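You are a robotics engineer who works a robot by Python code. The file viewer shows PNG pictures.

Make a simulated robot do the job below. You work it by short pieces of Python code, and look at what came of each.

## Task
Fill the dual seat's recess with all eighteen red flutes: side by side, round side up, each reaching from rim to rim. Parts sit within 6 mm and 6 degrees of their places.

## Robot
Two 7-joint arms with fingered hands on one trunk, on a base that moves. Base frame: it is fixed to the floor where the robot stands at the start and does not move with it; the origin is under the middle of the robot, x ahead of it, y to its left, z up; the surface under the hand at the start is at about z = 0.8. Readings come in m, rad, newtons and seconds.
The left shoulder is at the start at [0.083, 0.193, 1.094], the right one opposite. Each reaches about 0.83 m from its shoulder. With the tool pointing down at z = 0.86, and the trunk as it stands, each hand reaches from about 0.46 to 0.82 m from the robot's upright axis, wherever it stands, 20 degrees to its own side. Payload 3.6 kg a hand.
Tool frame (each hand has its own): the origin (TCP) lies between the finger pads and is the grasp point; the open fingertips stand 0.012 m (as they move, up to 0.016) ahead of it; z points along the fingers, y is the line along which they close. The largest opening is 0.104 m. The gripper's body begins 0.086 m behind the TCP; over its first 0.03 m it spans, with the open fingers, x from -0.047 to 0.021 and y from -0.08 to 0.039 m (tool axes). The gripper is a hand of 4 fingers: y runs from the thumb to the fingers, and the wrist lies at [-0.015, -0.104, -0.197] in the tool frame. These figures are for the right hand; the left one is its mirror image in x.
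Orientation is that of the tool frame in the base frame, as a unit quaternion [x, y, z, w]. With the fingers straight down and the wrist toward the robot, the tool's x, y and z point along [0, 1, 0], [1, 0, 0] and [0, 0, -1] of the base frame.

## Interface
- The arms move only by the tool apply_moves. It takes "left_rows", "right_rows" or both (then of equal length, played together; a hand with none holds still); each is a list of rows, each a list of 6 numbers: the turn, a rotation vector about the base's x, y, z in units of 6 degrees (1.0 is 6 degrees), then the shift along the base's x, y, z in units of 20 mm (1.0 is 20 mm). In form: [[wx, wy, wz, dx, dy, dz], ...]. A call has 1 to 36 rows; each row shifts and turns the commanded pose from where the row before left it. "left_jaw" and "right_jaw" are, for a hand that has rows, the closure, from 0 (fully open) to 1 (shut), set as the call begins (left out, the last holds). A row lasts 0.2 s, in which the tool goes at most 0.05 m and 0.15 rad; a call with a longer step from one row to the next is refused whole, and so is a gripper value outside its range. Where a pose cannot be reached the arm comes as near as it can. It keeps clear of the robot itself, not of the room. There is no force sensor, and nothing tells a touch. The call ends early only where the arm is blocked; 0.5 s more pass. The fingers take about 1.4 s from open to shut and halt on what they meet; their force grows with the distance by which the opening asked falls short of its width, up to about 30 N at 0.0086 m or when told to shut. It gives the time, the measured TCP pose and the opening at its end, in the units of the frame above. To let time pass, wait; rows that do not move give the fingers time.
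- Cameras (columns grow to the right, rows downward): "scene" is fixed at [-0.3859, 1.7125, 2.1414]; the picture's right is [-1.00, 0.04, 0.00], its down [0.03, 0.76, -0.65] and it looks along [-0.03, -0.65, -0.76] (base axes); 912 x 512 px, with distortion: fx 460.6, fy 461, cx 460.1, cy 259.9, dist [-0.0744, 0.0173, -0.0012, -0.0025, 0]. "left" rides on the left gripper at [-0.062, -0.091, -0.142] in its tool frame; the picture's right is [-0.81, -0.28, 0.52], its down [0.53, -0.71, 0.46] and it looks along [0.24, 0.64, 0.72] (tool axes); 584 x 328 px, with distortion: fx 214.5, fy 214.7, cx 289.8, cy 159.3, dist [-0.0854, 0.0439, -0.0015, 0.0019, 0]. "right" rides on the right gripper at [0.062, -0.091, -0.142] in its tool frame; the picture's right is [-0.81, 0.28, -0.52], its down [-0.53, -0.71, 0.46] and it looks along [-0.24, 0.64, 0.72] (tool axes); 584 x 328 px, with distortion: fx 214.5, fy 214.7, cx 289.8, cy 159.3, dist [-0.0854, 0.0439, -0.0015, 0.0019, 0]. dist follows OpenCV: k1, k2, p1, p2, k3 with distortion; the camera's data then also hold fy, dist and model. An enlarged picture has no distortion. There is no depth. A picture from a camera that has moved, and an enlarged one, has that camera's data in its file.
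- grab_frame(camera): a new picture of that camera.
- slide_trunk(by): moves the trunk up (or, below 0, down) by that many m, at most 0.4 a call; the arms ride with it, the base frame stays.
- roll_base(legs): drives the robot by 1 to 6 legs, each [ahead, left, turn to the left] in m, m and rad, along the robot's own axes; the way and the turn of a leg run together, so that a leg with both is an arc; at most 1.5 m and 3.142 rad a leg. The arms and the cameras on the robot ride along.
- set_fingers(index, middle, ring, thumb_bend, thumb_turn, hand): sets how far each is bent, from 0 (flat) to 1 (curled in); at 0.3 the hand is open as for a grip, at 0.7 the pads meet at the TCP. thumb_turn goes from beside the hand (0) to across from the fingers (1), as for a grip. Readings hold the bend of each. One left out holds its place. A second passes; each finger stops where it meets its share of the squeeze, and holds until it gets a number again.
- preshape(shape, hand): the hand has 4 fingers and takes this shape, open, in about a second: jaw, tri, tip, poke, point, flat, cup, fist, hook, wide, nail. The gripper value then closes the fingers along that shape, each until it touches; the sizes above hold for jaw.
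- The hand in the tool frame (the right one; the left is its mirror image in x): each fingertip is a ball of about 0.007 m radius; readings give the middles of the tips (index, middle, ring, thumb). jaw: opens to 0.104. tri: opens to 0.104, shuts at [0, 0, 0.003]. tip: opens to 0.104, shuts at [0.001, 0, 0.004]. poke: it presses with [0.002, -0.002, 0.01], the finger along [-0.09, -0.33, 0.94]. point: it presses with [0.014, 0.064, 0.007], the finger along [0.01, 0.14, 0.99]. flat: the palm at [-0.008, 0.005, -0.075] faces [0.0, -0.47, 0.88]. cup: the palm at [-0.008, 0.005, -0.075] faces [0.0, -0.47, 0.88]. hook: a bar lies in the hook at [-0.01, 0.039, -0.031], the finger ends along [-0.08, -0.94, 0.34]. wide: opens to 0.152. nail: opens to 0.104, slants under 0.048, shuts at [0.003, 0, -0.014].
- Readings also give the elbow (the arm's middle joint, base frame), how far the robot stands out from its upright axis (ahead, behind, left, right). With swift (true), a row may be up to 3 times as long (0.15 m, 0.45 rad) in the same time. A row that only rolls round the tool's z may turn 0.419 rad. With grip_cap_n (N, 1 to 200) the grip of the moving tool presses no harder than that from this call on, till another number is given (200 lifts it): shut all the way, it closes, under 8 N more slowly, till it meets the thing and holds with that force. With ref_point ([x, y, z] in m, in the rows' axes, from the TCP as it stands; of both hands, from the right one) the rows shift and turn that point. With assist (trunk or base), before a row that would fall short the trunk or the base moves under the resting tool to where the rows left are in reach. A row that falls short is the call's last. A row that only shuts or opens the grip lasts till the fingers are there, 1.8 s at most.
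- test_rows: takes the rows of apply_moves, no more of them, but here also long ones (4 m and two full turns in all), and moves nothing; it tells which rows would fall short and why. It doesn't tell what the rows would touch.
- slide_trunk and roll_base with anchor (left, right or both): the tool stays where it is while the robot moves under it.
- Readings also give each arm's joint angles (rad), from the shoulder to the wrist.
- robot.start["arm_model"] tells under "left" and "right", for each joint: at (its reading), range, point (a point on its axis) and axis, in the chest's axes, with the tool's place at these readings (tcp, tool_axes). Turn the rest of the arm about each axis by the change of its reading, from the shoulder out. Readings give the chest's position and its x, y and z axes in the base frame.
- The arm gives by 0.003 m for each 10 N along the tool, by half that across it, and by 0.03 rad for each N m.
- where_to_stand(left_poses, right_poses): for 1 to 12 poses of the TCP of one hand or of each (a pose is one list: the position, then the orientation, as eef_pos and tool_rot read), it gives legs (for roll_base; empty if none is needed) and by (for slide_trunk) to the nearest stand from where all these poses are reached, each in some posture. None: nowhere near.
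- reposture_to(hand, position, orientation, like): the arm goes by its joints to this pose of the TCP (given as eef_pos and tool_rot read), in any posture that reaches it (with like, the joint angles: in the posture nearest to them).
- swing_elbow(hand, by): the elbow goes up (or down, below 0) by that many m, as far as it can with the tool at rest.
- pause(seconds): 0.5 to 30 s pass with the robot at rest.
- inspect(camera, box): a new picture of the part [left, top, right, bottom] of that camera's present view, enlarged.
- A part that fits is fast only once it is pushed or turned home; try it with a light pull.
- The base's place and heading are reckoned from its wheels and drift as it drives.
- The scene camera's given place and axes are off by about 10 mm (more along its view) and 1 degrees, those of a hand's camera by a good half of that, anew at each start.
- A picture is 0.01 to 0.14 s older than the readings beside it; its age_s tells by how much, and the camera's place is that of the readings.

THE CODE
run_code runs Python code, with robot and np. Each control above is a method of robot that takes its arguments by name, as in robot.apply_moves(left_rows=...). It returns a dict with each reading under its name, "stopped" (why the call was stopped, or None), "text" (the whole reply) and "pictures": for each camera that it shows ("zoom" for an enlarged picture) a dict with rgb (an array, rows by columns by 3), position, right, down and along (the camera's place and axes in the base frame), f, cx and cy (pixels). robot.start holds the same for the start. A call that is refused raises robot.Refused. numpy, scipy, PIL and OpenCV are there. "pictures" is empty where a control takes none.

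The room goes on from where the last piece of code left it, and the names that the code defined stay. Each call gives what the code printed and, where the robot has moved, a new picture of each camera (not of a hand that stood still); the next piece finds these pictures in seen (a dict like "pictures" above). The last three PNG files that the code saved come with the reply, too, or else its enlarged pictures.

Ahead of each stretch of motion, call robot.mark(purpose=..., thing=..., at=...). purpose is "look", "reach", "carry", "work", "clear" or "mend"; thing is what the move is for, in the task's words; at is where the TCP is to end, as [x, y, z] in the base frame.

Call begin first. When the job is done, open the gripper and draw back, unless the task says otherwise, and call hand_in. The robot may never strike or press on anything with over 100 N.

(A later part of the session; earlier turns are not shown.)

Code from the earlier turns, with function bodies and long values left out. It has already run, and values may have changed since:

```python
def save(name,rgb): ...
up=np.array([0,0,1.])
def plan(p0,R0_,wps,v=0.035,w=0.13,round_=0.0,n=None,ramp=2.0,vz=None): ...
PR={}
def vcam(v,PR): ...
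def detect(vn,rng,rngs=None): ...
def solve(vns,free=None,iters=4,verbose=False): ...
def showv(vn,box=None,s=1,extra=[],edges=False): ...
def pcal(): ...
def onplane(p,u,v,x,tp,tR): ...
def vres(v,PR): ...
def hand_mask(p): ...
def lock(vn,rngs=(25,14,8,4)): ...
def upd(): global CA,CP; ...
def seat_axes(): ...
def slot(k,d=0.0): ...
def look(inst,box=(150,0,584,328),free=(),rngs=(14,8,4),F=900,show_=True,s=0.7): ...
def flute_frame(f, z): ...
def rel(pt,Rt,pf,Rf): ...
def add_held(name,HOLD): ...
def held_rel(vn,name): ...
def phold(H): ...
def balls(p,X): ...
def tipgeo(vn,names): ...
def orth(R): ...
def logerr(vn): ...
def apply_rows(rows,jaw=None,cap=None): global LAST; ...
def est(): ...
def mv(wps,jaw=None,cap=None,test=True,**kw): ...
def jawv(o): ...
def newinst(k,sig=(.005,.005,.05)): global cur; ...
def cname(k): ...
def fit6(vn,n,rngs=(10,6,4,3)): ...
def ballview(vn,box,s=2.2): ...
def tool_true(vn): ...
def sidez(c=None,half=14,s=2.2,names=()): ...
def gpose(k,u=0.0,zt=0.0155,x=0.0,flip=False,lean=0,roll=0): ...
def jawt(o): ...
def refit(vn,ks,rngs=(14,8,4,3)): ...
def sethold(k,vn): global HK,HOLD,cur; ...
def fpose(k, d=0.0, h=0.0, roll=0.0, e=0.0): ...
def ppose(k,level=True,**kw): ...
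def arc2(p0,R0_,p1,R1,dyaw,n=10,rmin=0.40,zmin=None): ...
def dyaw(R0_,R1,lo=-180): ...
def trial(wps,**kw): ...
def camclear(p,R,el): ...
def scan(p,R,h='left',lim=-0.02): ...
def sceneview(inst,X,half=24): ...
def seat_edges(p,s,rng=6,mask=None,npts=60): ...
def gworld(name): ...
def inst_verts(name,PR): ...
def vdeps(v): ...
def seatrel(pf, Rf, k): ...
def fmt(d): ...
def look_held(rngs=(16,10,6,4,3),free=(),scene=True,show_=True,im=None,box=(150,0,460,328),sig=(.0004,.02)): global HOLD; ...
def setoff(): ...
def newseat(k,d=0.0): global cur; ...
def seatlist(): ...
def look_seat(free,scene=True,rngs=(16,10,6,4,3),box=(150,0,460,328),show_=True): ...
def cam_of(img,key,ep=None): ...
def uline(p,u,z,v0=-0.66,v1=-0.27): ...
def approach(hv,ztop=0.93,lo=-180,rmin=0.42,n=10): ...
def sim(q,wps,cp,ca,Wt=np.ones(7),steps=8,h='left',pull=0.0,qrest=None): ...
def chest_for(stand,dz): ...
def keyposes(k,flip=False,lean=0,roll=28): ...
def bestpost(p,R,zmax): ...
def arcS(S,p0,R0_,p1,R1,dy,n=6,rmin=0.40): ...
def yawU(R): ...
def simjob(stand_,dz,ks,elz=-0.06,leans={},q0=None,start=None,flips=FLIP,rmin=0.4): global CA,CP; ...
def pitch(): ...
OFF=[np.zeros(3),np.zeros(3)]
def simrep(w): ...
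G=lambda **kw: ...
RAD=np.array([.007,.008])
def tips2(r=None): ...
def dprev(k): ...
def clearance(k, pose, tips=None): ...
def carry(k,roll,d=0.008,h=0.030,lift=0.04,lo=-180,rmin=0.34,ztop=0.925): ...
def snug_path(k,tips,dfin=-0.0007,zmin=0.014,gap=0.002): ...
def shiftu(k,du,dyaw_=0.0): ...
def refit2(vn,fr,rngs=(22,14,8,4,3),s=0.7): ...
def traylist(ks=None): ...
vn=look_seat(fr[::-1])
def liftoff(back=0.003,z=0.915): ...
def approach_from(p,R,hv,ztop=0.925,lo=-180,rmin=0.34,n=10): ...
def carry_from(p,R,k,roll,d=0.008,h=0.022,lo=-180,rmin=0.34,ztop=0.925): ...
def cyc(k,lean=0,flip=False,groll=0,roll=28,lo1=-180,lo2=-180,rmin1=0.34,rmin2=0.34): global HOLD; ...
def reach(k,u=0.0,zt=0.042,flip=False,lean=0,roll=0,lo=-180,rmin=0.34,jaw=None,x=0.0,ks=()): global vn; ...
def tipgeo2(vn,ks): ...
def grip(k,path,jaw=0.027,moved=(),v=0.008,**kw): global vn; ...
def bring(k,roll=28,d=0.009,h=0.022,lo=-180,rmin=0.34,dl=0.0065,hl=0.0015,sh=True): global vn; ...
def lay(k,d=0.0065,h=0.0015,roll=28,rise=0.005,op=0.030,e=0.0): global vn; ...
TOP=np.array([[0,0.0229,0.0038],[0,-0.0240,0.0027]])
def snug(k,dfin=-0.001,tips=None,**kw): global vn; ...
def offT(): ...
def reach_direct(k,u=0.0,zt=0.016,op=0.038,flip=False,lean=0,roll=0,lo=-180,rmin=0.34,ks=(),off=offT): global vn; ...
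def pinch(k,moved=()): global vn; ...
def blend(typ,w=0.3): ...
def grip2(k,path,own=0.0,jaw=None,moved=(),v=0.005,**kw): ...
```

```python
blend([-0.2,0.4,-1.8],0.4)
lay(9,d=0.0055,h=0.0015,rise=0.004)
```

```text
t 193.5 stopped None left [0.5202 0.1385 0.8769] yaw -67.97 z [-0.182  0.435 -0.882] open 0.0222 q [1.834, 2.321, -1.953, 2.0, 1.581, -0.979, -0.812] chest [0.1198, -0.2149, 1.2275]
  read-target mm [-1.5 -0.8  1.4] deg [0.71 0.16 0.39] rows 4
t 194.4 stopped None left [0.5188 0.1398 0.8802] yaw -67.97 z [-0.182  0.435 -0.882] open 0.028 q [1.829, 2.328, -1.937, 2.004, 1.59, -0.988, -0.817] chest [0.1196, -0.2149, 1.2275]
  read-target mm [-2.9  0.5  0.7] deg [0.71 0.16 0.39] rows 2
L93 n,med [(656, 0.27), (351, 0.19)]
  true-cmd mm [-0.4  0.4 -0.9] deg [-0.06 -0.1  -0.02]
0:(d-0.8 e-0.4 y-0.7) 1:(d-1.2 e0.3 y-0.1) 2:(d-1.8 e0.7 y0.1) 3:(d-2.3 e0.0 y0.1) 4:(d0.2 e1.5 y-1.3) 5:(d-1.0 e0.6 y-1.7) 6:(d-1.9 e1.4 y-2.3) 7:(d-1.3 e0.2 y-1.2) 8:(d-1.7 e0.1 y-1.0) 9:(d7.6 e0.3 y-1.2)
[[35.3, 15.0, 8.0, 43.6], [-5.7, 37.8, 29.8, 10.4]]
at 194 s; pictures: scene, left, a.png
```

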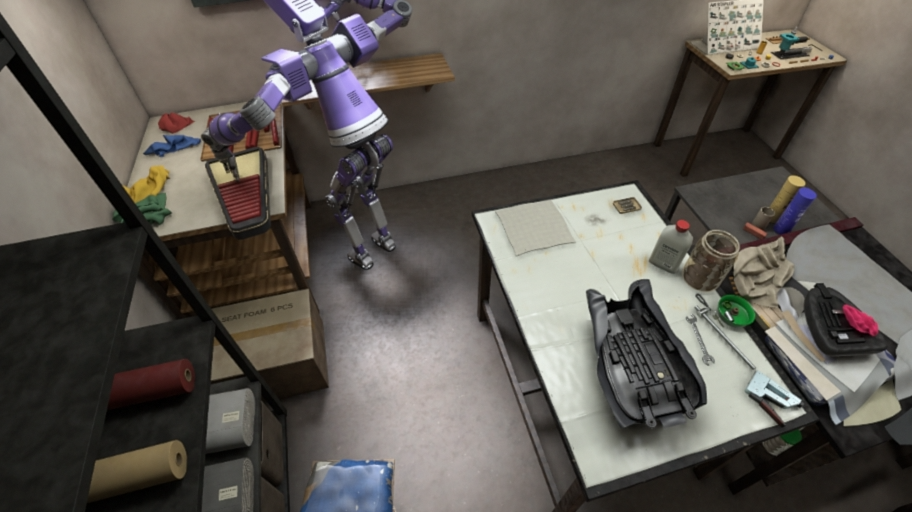

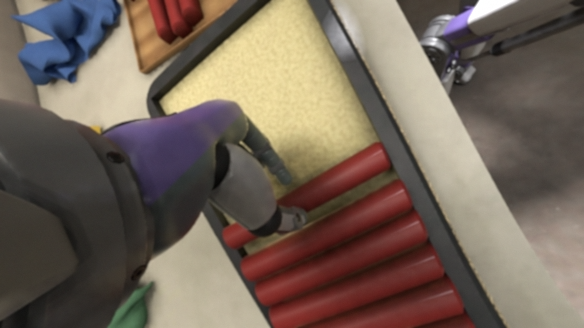

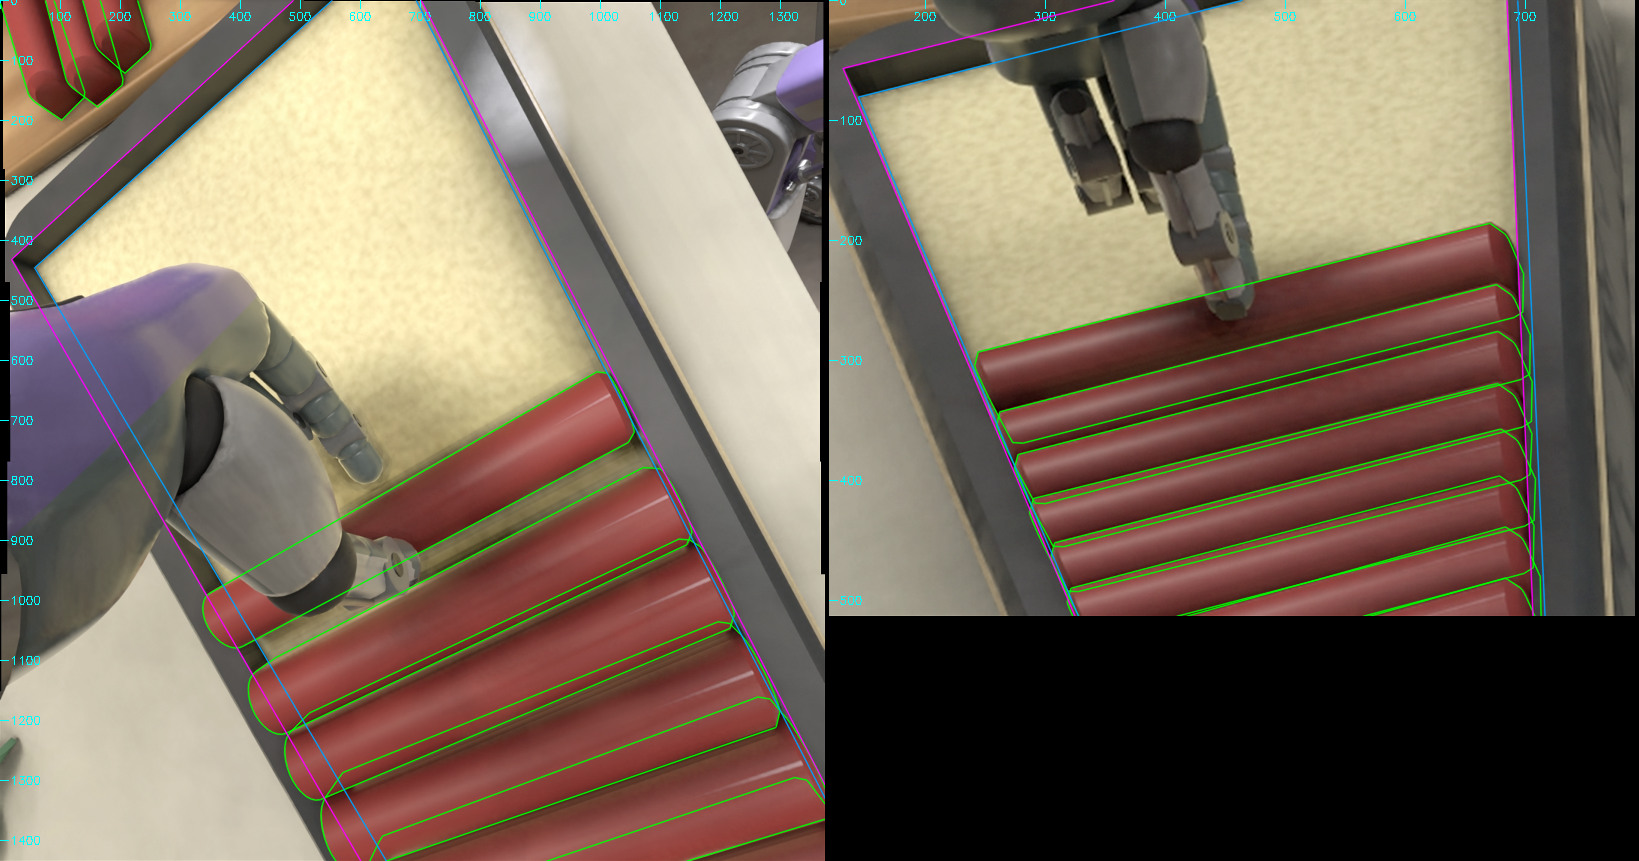

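```python
def snug_path(k,tips,dfin=-0.0007,zmin=0.014,gap=0.002,eo=0.0):
    p,R=est(); a,b=seat_axes(); X=tips@R.T+p-slot(k); lo=int(X[:,2].argmin()); hi=1-lo
    dt=dfin+PR['shape'][0]/2+RAD[lo]; shift=(-X[lo]@a)-dt
    dhi=-X[hi]@a-shift; R_=PR['shape'][0]/2+RAD[hi]+gap
    lat=min(abs(dhi-(dfin-pitch())),abs(dhi-(dprev(k-1)-pitch())))
    zhi=PR['shape'][1]+np.sqrt(max(0,R_**2-lat**2)); dz=max(zmin-X[lo][2],zhi-X[hi][2])
    e=-X[lo]@b+eo
    w=[(p+up*dz+a*min(0.005,shift/2)+b*e,R),(p+up*dz+a*shift+b*e,R)]
    print('snug shift %.1f dz %.1f e %.1f'%(shift*1e3,dz*1e3,e*1e3),clearance(k,w[-1],tips).tolist())
    return w
snug(9,dfin=-0.0015,eo=0.007)
for kw in (dict(flip=True,lo1=-360),dict(flip=True,lo1=-180)):
    print(kw); w1,w2=cyc(10,**kw)
    print('   ',robot.test_rows(left_rows=plan(*est(),w1+w2,n=36))['text'].split('\n')[0][:300])
```

```text
snug shift 17.4 dz 0.4 e 5.3 [[17.9, 15.4, 8.4, 26.2], [-23.1, 38.2, 30.2, 2.0]]
t 195.7 stopped None left [0.5177 0.1564 0.8818] yaw -67.97 z [-0.182  0.435 -0.882] open 0.0312 q [1.827, 2.347, -1.937, 1.96, 1.625, -0.991, -0.892] chest [0.1196, -0.2148, 1.2275]
  read-target mm [-2.  -1.3  1.5] deg [0.38 0.13 0.19] rows 5
L95 n,med [(668, 0.25), (342, 0.29)]
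  true-cmd mm [-0.2  0.1 -0.9] deg [-0.05 -0.17 -0.02]
0:(d-0.8 e-0.4 y-0.7) 1:(d-1.2 e0.3 y-0.1) 2:(d-1.8 e0.7 y0.1) 3:(d-2.3 e0.0 y0.1) 4:(d0.2 e1.5 y-1.3) 5:(d-1.0 e0.6 y-1.7) 6:(d-1.9 e1.4 y-2.3) 7:(d-1.6 e0.1 y-1.3) 8:(d-2.0 e0.0 y-1.1) 9:(d-1.8 e0.1 y-0.5)
[[18.2, 14.4, 7.4, 26.8], [-22.5, 36.7, 28.7, 0.8]]
{'flip': True, 'lo1': -360}
10 0 reach err 0.000 minmargin 0.19 cam 0.068 elz 1.16 | end m 0.72 cam 0.081 [ 1.72  1.01 -1.84  1.49  2.13 -1.26 -1.99]
10 0 carry err 0.000 minmargin 0.24 cam 0.068 elz 1.20 | end m 0.25 cam 0.082 [ 1.85  2.31 -1.94  2.01  1.57 -1.   -0.79]
    every row is in reach
{'flip': True, 'lo1': -180}
10 0 reach err 0.000 minmargin 0.19 cam 0.068 elz 1.16 | end m 0.72 cam 0.081 [ 1.72  1.01 -1.84  1.49  2.13 -1.26 -1.99]
10 0 carry err 0.000 minmargin 0.24 cam 0.068 elz 1.20 | end m 0.25 cam 0.082 [ 1.85  2.31 -1.94  2.01  1.57 -1.   -0.79]
    every row is in reach
at 196 s; pictures: scene, left, a.png
```

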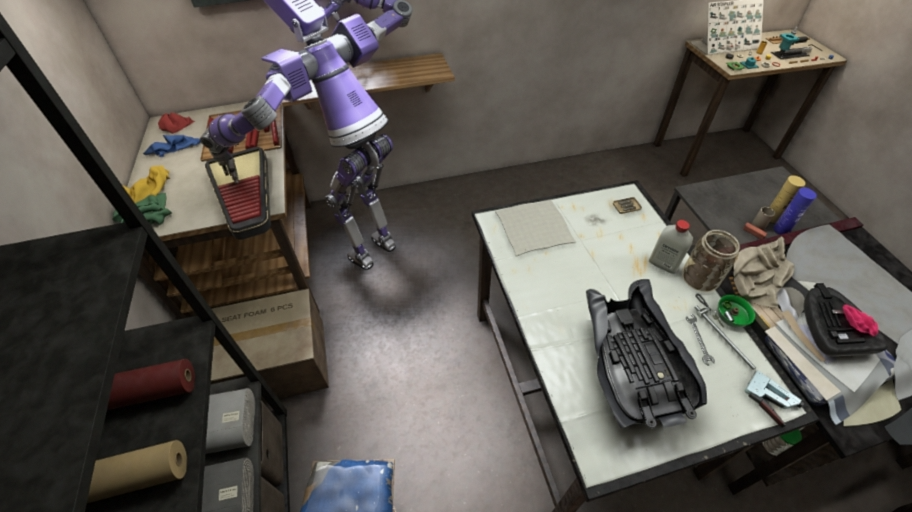

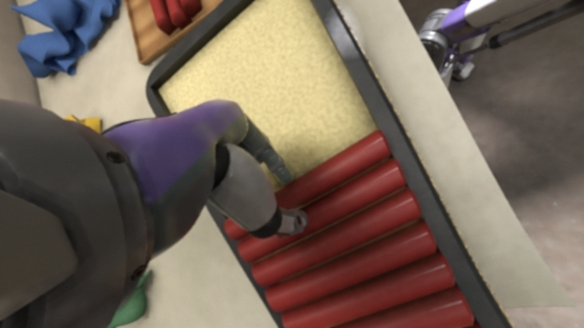

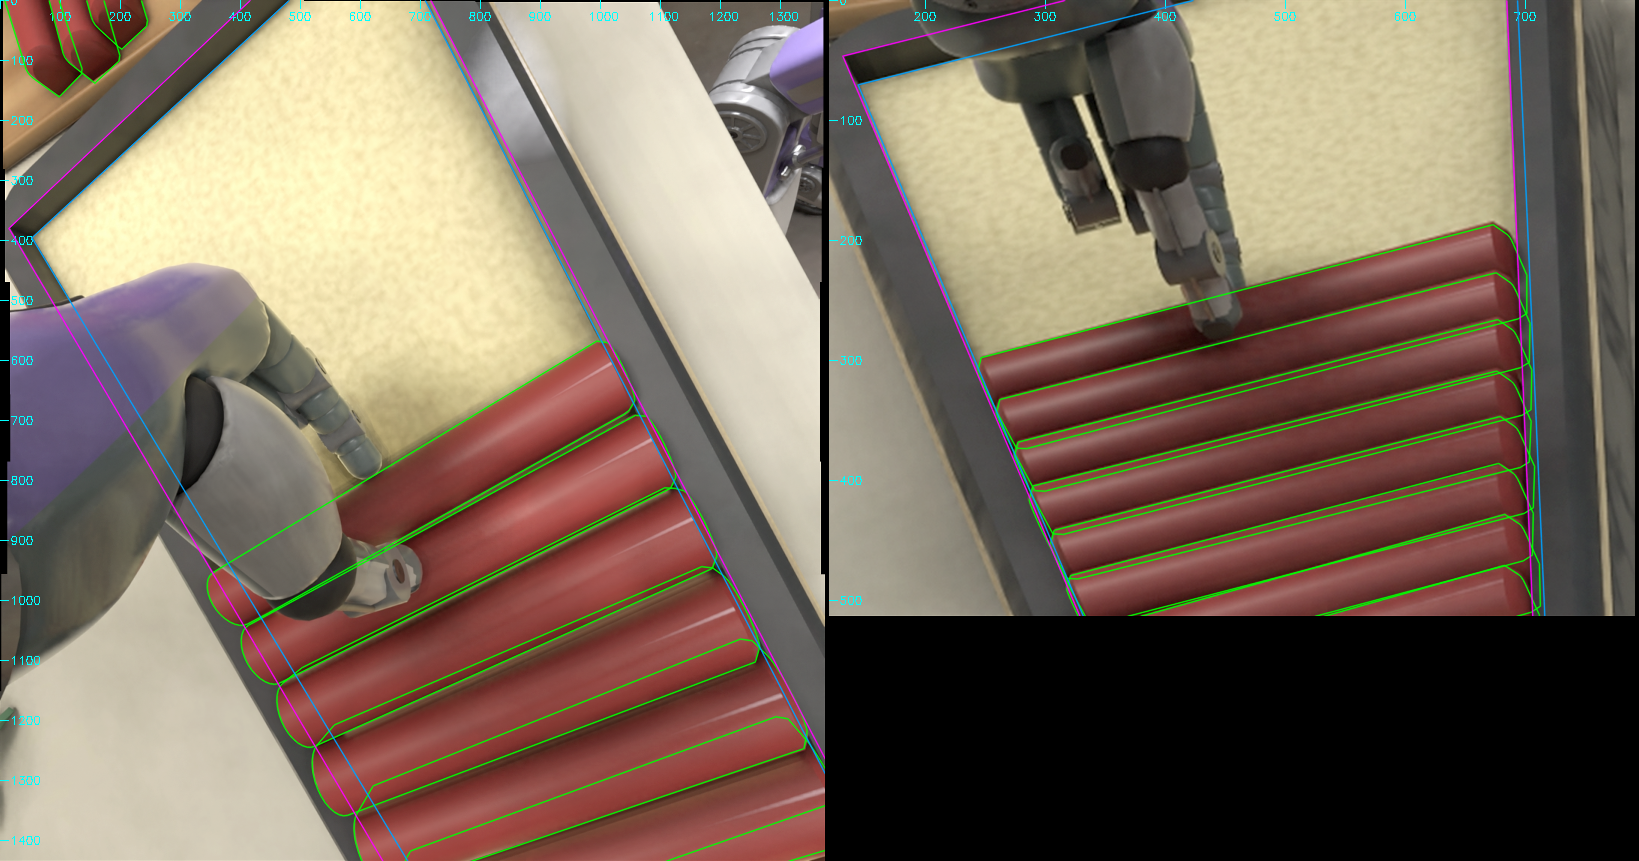

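```python
k=10
OFF[0]=np.array([0,0,-0.5])/1000
reach(10,u=0.0074,zt=0.045,flip=True,ks=(15,10))
```

```text
sim: err 0.000 minmargin 0.19 cam 0.068 elz 1.18 | end m 0.72 cam 0.077 [ 1.78  1.05 -1.83  1.58  2.13 -1.29 -1.92]
t 200.6 stopped None left [ 0.5511 -0.2636  0.8547] yaw -171.81 z [ 0.005  0.003 -1.   ] open 0.0312 q [1.775, 1.052, -1.829, 1.604, 2.114, -1.281, -1.901] chest [0.1196, -0.2149, 1.2273]
  read-target mm [-1.8 -1.1 -0.1] deg [ 0.18 -0.31  0.16] rows 22
L97 n 376 med 0.25 true-read mm [-1.  -0.3  0.6] deg [ 0.18  0.12 -0.13] sd [0.3 0.2 0.1]
  true-cmd mm [-2.8 -1.4  0. ] deg [ 0.22 -0.1   0.07]
   t15_215 index/thumb (across,along,up) [[-63.4, 13.9, 27.4], [-17.0, 12.6, 28.5]]
   t10_216 index/thumb (across,along,up) [[-34.9, -2.0, 27.4], [11.5, -1.6, 28.5]]
[[0.0004, 0.0233, 0.0048], [0.0, -0.0231, 0.0039]]
at 201 s; pictures: scene, left, a.png
```

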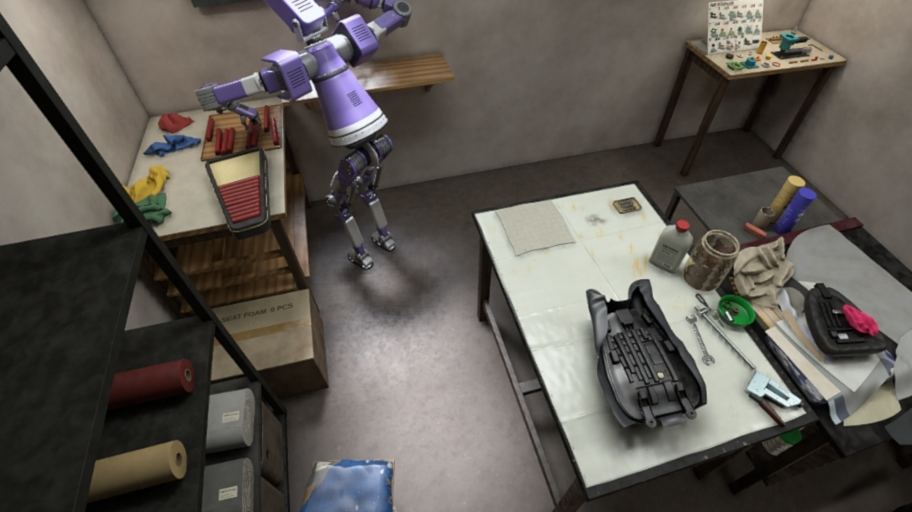

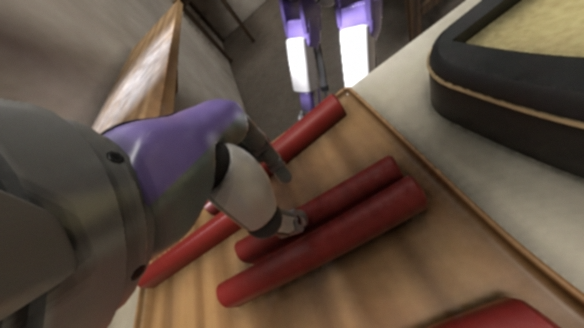

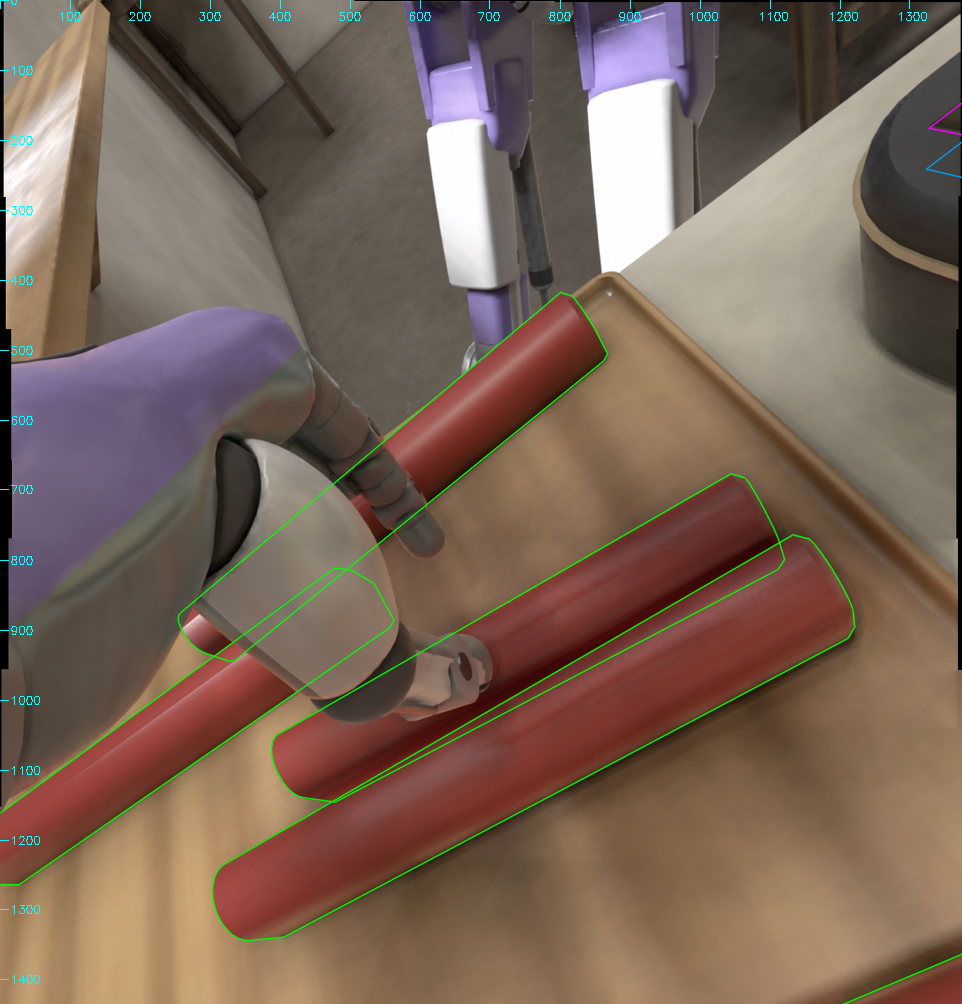

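```python
blend([-1.5,-0.8,0],0.6)
grip2(10,[(7.4,32.3),(12,29.3),(20.3,26),(16.8,21),(16,15.5)],own=-16.5,moved=[(15,0,0)],v=[0.008,0.004,0.005,0.005,0.005],flip=True)
```

```text
t 202.8 stopped None left [ 0.5434 -0.2636  0.8256] yaw -172.14 z [-0.002 -0.006 -1.   ] open 0.032 q [1.702, 1.025, -1.826, 1.567, 2.103, -1.234, -1.946] chest [0.1197, -0.2149, 1.2273]
  read-target mm [-1.   0.1  0.3] deg [-0.33  0.14 -0.17] rows 9
t 204.1 stopped None left [ 0.5434 -0.2638  0.8257] yaw -172.13 z [ 0.    -0.006 -1.   ] open 0.0189 q [1.702, 1.025, -1.824, 1.567, 2.103, -1.232, -1.944] chest [0.1196, -0.2149, 1.2273]
[[-0.0005, 0.0158, 0.0039], [0.0006, -0.0201, 0.0026]]
L98 n 431 med 0.17 true-read mm [-0.   0.7 -0.1] deg [-0.1   0.27  0.07] sd [0.5 0.6 0.3]
  true-cmd mm [-3.3 -0.6  0.4] deg [-0.2   0.14 -0.03]
   t15_219 index/thumb (across,along,up) [[-62.5, 15.9, -1.2], [-26.7, 13.3, -0.1]]
   t10_220 index/thumb (across,along,up) [[-18.5, 0.7, -1.2], [17.5, -0.2, -0.1]]
10:(0.4812,-0.3686,7.7) 15:(0.5250,-0.3840,10.2)
at 204 s; pictures: scene, left, a.png
```

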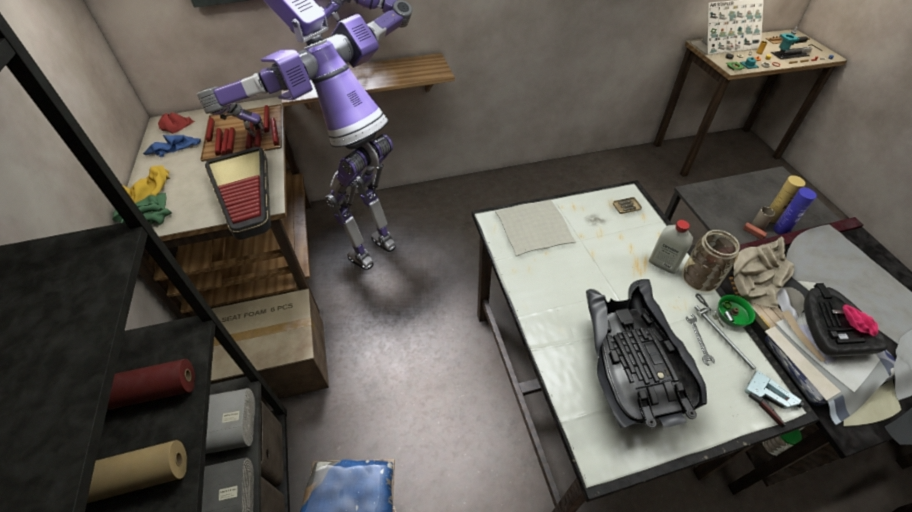

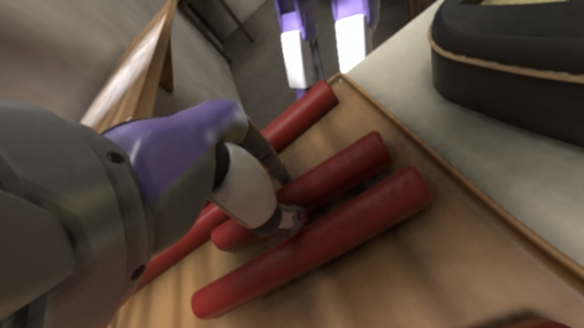

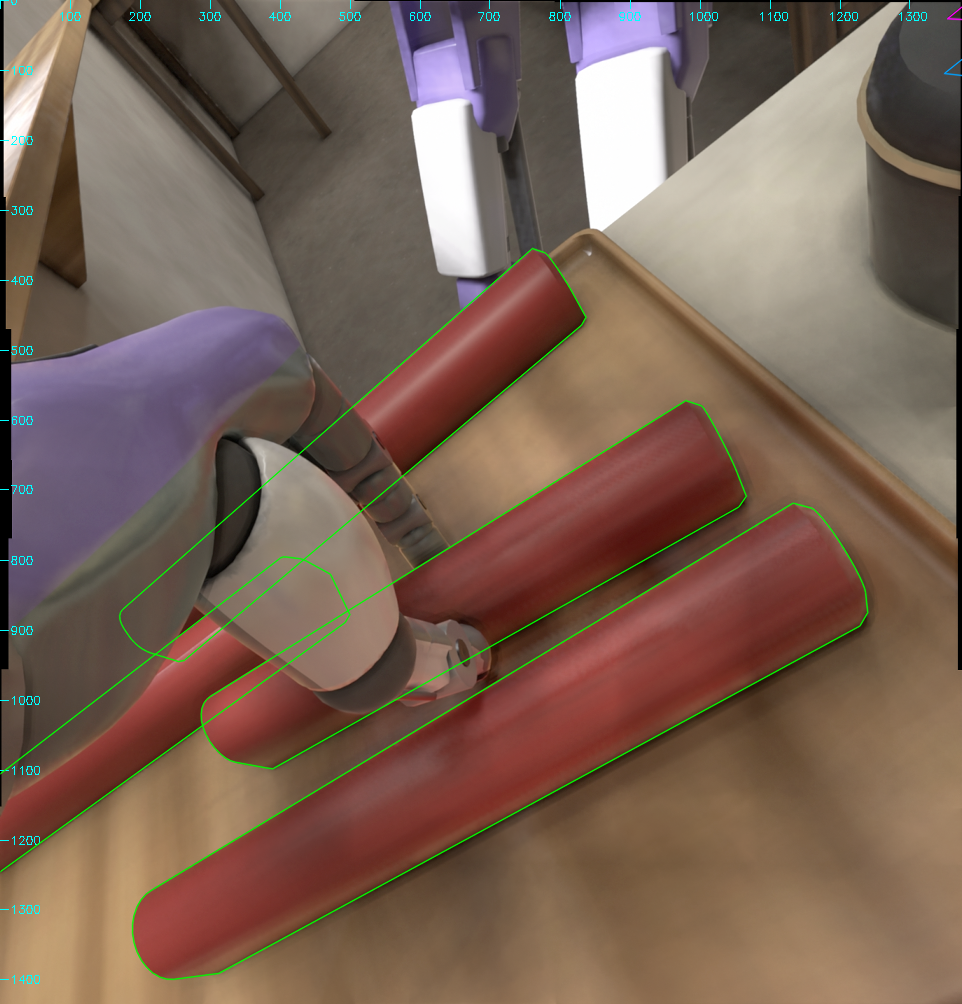

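```python
def offS(): OFF[0]=np.array([-0.2,0.4,-1.3])/1000; OFF[1]=np.radians([-0.1,-0.15,-0.05])
offS()
bring(10,d=0.008,dl=0.0055)
```

```text
hold axis centre mm [ 0.3 -2.7  3.1] across [ 0.005 -1.    -0.005] along [-1.    -0.005 -0.007] up [ 0.007  0.005 -1.   ]
sim: err 0.000 minmargin 0.24 cam 0.068 elz 1.20 | end m 0.28 cam 0.082 [ 1.81  2.29 -1.88  2.06  1.57 -1.01 -0.71]
t 209.1 stopped None left [0.53  0.111 0.897] yaw -67.90 z [-0.168  0.438 -0.883] open 0.0188 q [1.843, 2.293, -1.883, 2.072, 1.55, -1.04, -0.698] chest [0.1203, -0.2145, 1.2296]
  read-target mm [-0.4 -0.1  2.9] deg [0.23 0.1  0.03] rows 23
L99 n,med [(710, 0.3), (352, 0.25)] sd [0.1 0.1 0. ]
  true-cmd mm [ 1.4 -0.5  1.2] deg [ 0.07  0.11 -0.18]
hold axis centre mm [ 0.2 -2.7  3.3] across [-0.002 -1.     0.014] along [-1.     0.002 -0.008] up [ 0.008 -0.014 -1.   ]
  in seat: d=9.7 h=24.4 e=1.0 roll=26.8 pitch=-0.0 yaw=0.3
[[30.2 11.8  4.8 38.8]
 [-0.6 30.2 22.2 10.2]]
at 209 s; pictures: scene, left, a.png
```

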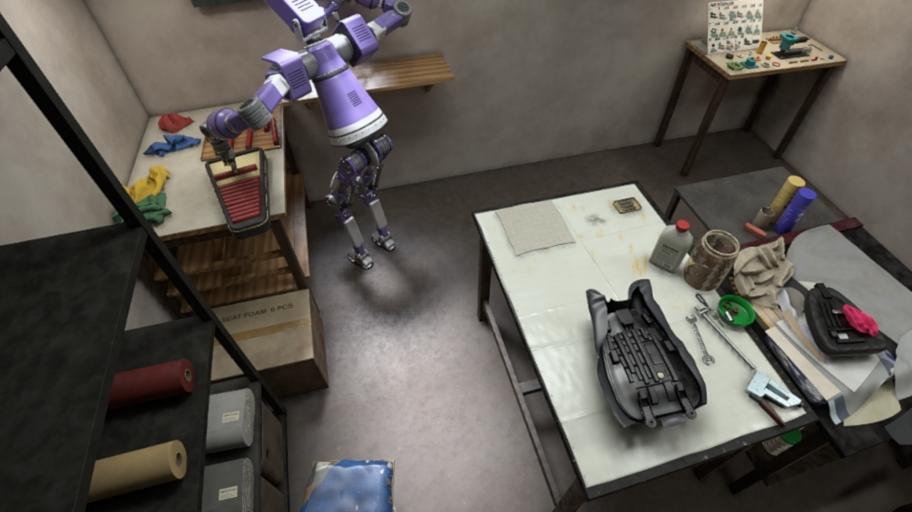

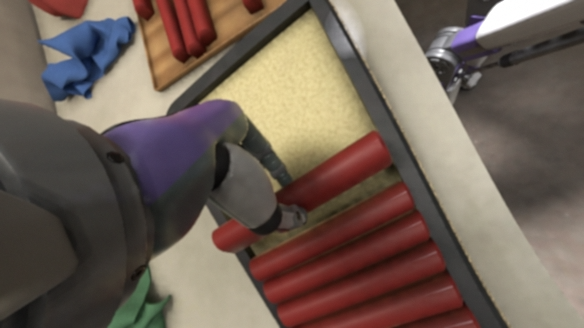

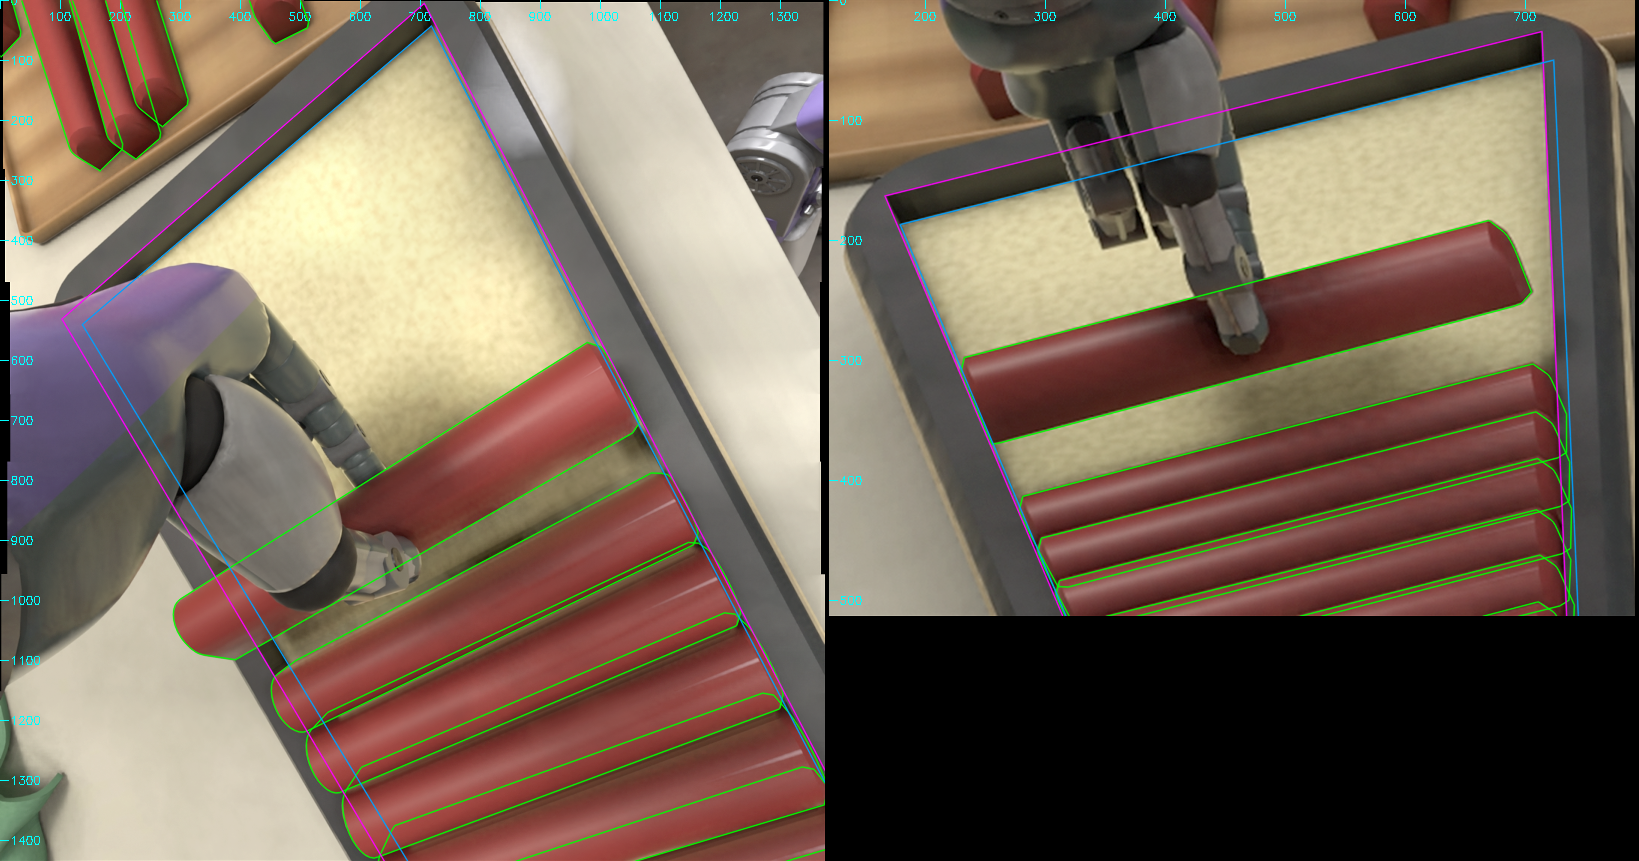

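```python
blend([-0.2,0.3,-1.2],0.4)
lay(10,d=0.006,h=0.0015,rise=0.004)
```

```text
t 210.2 stopped None left [0.5279 0.1125 0.8736] yaw -68.03 z [-0.175  0.448 -0.877] open 0.0188 q [1.843, 2.258, -1.962, 2.042, 1.513, -0.977, -0.688] chest [0.1202, -0.2144, 1.2296]
  read-target mm [-1.9 -0.3 -0.1] deg [-0.12  0.05  0.38] rows 4
t 211.1 stopped None left [0.5283 0.1128 0.8773] yaw -68.04 z [-0.175  0.446 -0.878] open 0.0243 q [1.838, 2.265, -1.948, 2.046, 1.522, -0.984, -0.693] chest [0.1201, -0.2145, 1.2296]
  read-target mm [-1.5 -0.  -0.4] deg [-0.23  0.03  0.38] rows 2
L101 n,med [(649, 0.21), (357, 0.28)]
  true-cmd mm [ 0.3  0.  -0.9] deg [-0.6   0.13  0.06]
0:(d-0.8 e-0.4 y-0.7) 1:(d-1.2 e0.3 y-0.1) 2:(d-1.8 e0.7 y0.1) 3:(d-2.3 e0.0 y0.1) 4:(d0.2 e1.5 y-1.3) 5:(d-1.0 e0.6 y-1.7) 6:(d-1.9 e1.4 y-2.3) 7:(d-1.6 e0.1 y-1.3) 8:(d-2.0 e0.0 y-1.1) 9:(d-1.8 e0.1 y-0.5) 10:(d10.3 e-0.5 y1.9)
[[37.1, 12.0, 5.0, 45.6], [-3.7, 35.1, 27.1, 10.2]]
at 211 s; pictures: scene, left, a.png
```

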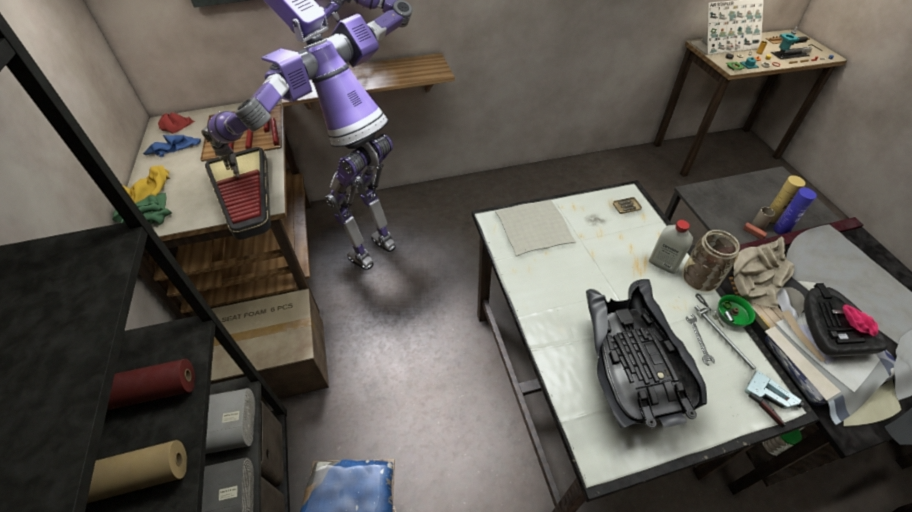

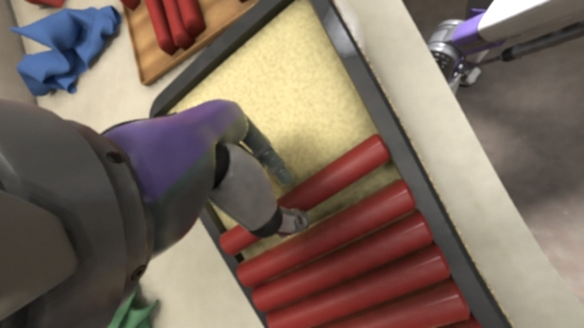

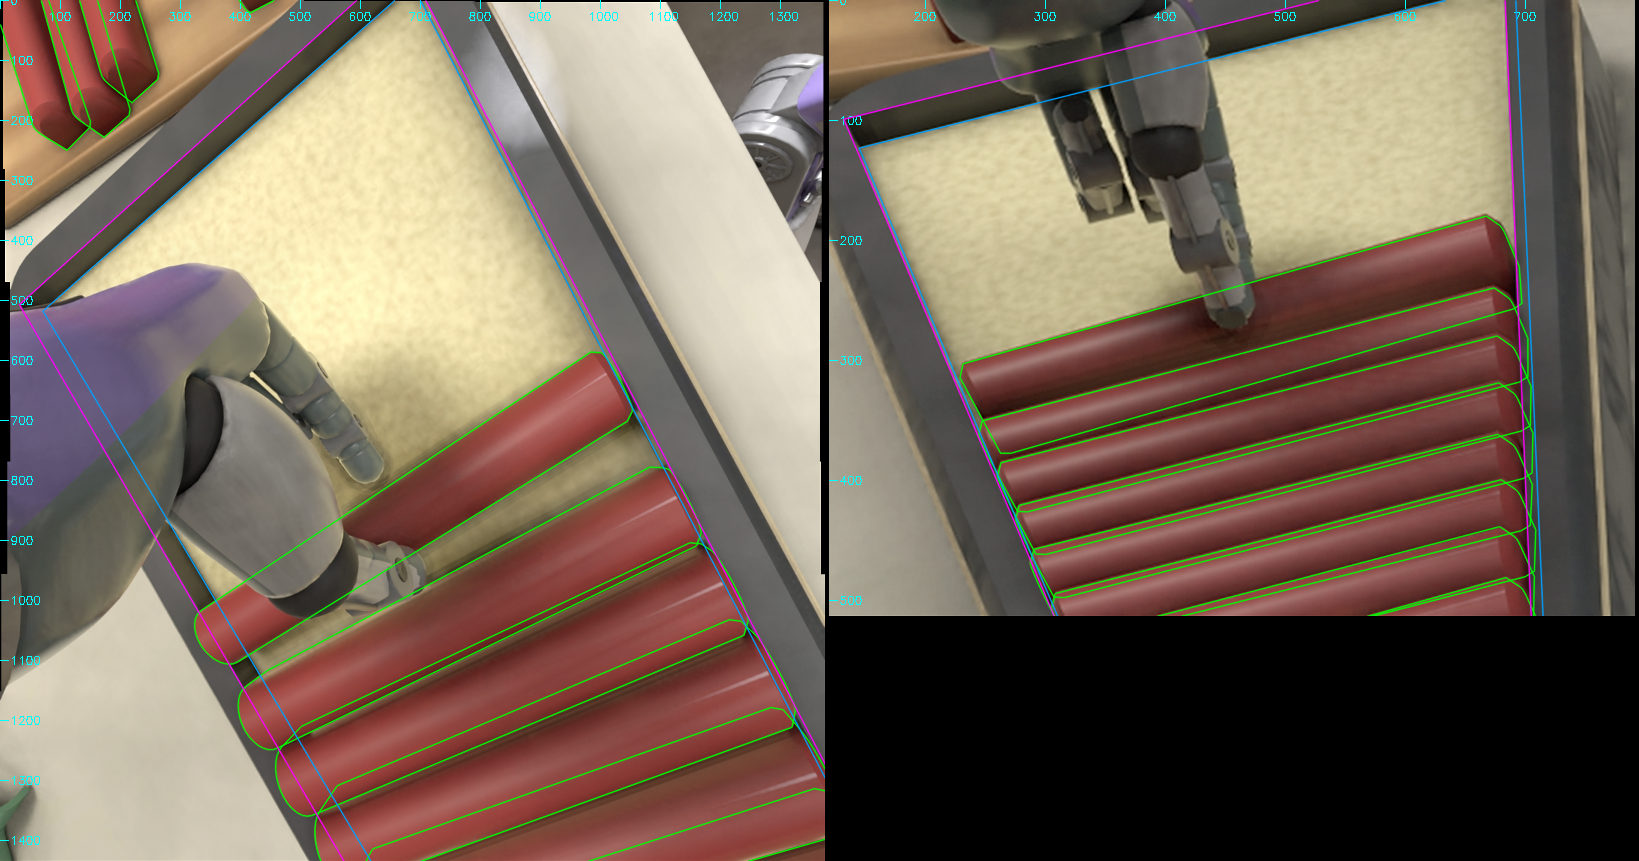

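```python
snug(10,dfin=-0.0015,eo=-0.002)
traylist()
for kw in (dict(),dict(groll=-10),dict(groll=10)):
    print(kw); w1,w2=cyc(11,**kw)
g=gpose(11,roll=-10); print((TOP@g[1].T+g[0])[:,2]-PR['ztray'][0])
```

```text
snug shift 19.2 dz 3.1 e -1.7 [[17.9, 15.0, 8.0, 26.3], [-22.9, 38.2, 30.2, 2.1]]
t 212.7 stopped None left [0.5175 0.1295 0.8809] yaw -68.07 z [-0.175  0.444 -0.879] open 0.0333 q [1.834, 2.323, -1.937, 2.04, 1.552, -0.993, -0.768] chest [0.1207, -0.2147, 1.2254]
  read-target mm [-3.5 -0.6  0.8] deg [ 0.3  -0.01  0.12] rows 6
L103 n,med [(688, 0.17), (355, 0.26)]
  true-cmd mm [-0.5  0.4 -1.4] deg [-0.64  0.13  0.03]
0:(d-0.8 e-0.4 y-0.7) 1:(d-1.2 e0.3 y-0.1) 2:(d-1.8 e0.7 y0.1) 3:(d-2.3 e0.0 y0.1) 4:(d0.2 e1.5 y-1.3) 5:(d-1.0 e0.6 y-1.7) 6:(d-1.9 e1.4 y-2.3) 7:(d-1.6 e0.1 y-1.3) 8:(d-2.0 e0.1 y-1.1) 9:(d-1.9 e0.2 y-0.6) 10:(d-2.3 e-0.3 y-0.4)
[[17.3, 14.1, 7.1, 25.9], [-24.2, 37.5, 29.5, 1.2]]
11:(0.7286,-0.5066,12.2) 12:(0.6153,-0.3745,11.0) 13:(0.6411,-0.3687,11.0) 14:(0.6762,-0.3811,14.3) 15:(0.5250,-0.3840,10.2) 16:(0.4015,-0.3879,16.2) 17:(0.4436,-0.5238,12.4)
{}
11 0 reach err 0.000 minmargin 0.21 cam 0.078 elz 1.14 | end m 0.77 cam 0.092 [ 1.72  0.66 -1.8   0.98  0.89 -1.07  1.64]
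11 0 carry err 0.000 minmargin 0.30 cam 0.079 elz 1.19 | end m 0.30 cam 0.082 [ 1.86  2.26 -1.92  2.05  1.54 -1.02 -0.69]
{'groll': -10}
11 0 reach err 0.000 minmargin 0.21 cam 0.078 elz 1.14 | end m 0.70 cam 0.092 [ 1.71  0.66 -1.86  1.1   0.66 -1.14  1.87]
11 0 carry err 0.000 minmargin 0.21 cam 0.079 elz 1.19 | end m 0.21 cam 0.082 [ 1.9   2.35 -1.95  2.    1.73 -0.93 -0.93]
{'groll': 10}
11 0 reach err 0.000 minmargin 0.21 cam 0.078 elz 1.14 | end m 0.75 cam 0.092 [ 1.71  0.61 -1.73  0.78  1.14 -1.04  1.36]
11 0 carry err 0.000 minmargin 0.39 cam 0.079 elz 1.19 | end m 0.42 cam 0.083 [ 1.8   2.15 -1.9   2.07  1.41 -1.12 -0.5 ]
[0.01889707 0.01183626]
at 213 s; pictures: scene, left, a.png
```

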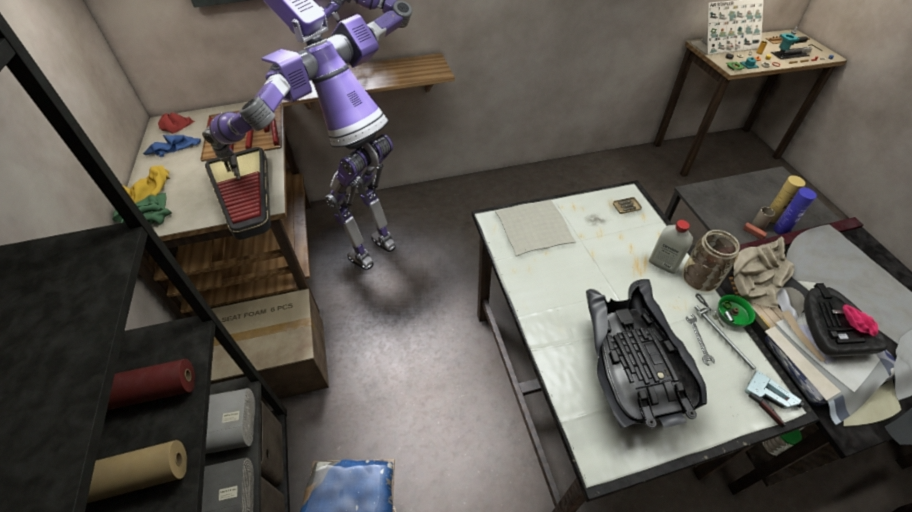

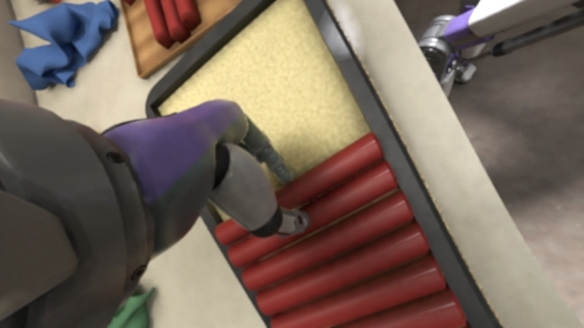

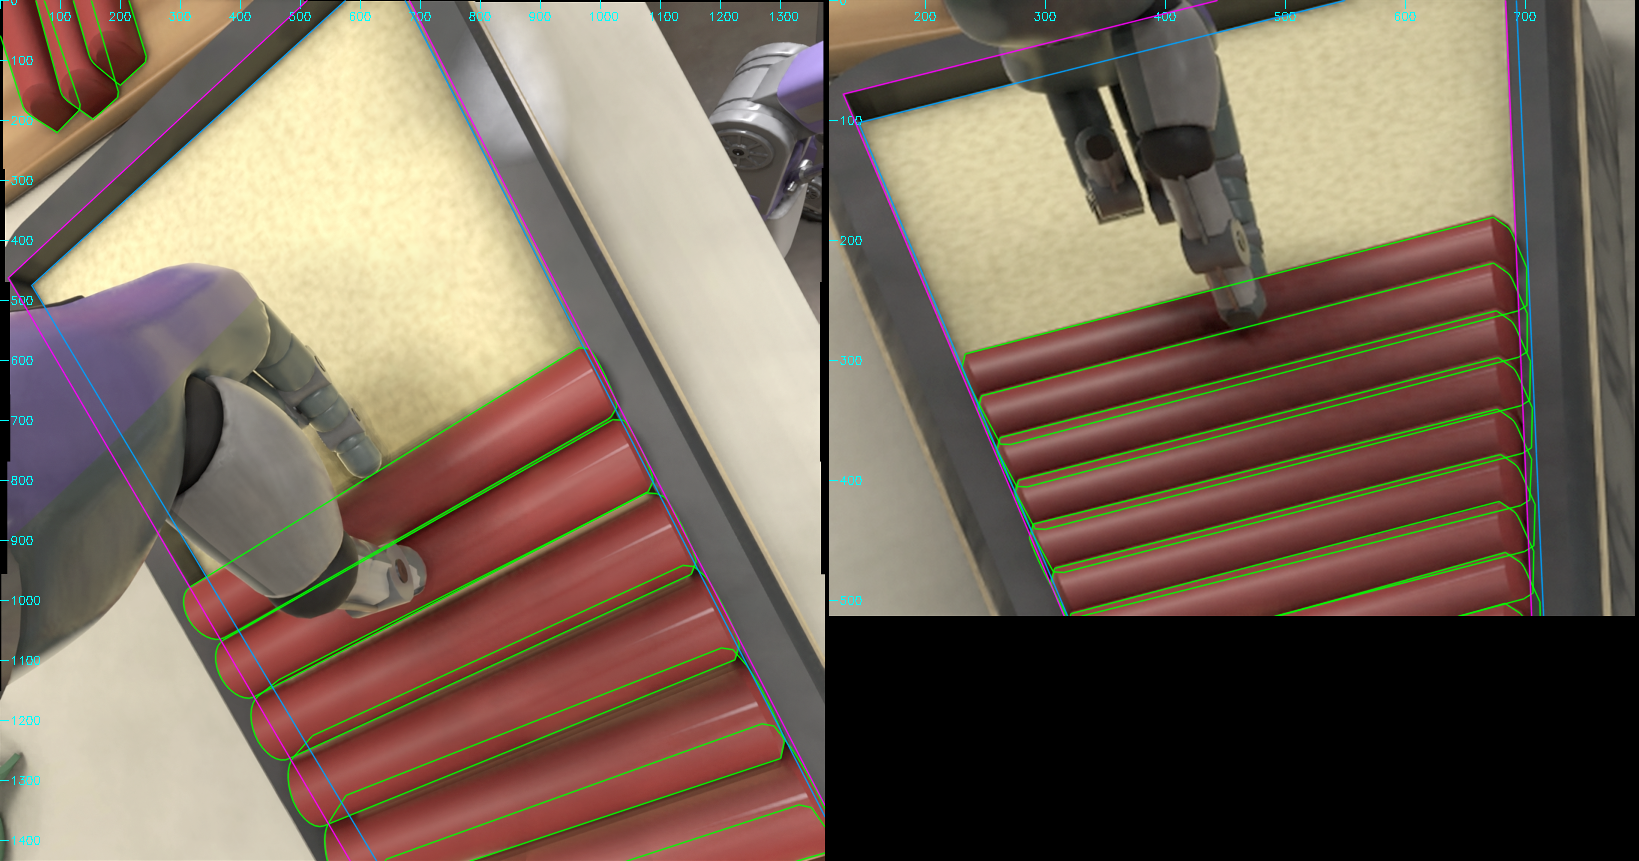

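```python
k=11
reach_direct(11,u=-0.0015,zt=0.0178,op=None,roll=-8,ks=(11,))
```

```text
sim: err 0.000 minmargin 0.21 cam 0.079 elz 1.14 | end m 0.72 cam 0.092 [ 1.72  0.66 -1.85  1.09  0.7  -1.13  1.83]
t 217.5 stopped None left [ 0.8155 -0.3492  0.8277] yaw 11.89 z [ 0.132  0.024 -0.991] open 0.0333 q [1.723, 0.663, -1.866, 1.094, 0.714, -1.121, 1.836] chest [0.1208, -0.2158, 1.2269]
  read-target mm [ 0.  -1.6 -0. ] deg [-0.29  0.23 -0.34] rows 22
L105 n 258 med 0.23 true-read mm [-0.5  0.7  0.6] deg [ 0.28  0.19 -0.09] sd [0.3 0.4 0.1]
  true-cmd mm [-2.2 -0.   0.2] deg [ 0.07  0.4  -0.38]
   t11_230 index/thumb (across,along,up) [[22.1, -0.3, 4.2], [-25.2, -1.6, -1.1]]
[[0.0, 0.0232, 0.0042], [-0.0017, -0.0244, 0.0032]]
at 217 s; pictures: scene, left, a.png
```

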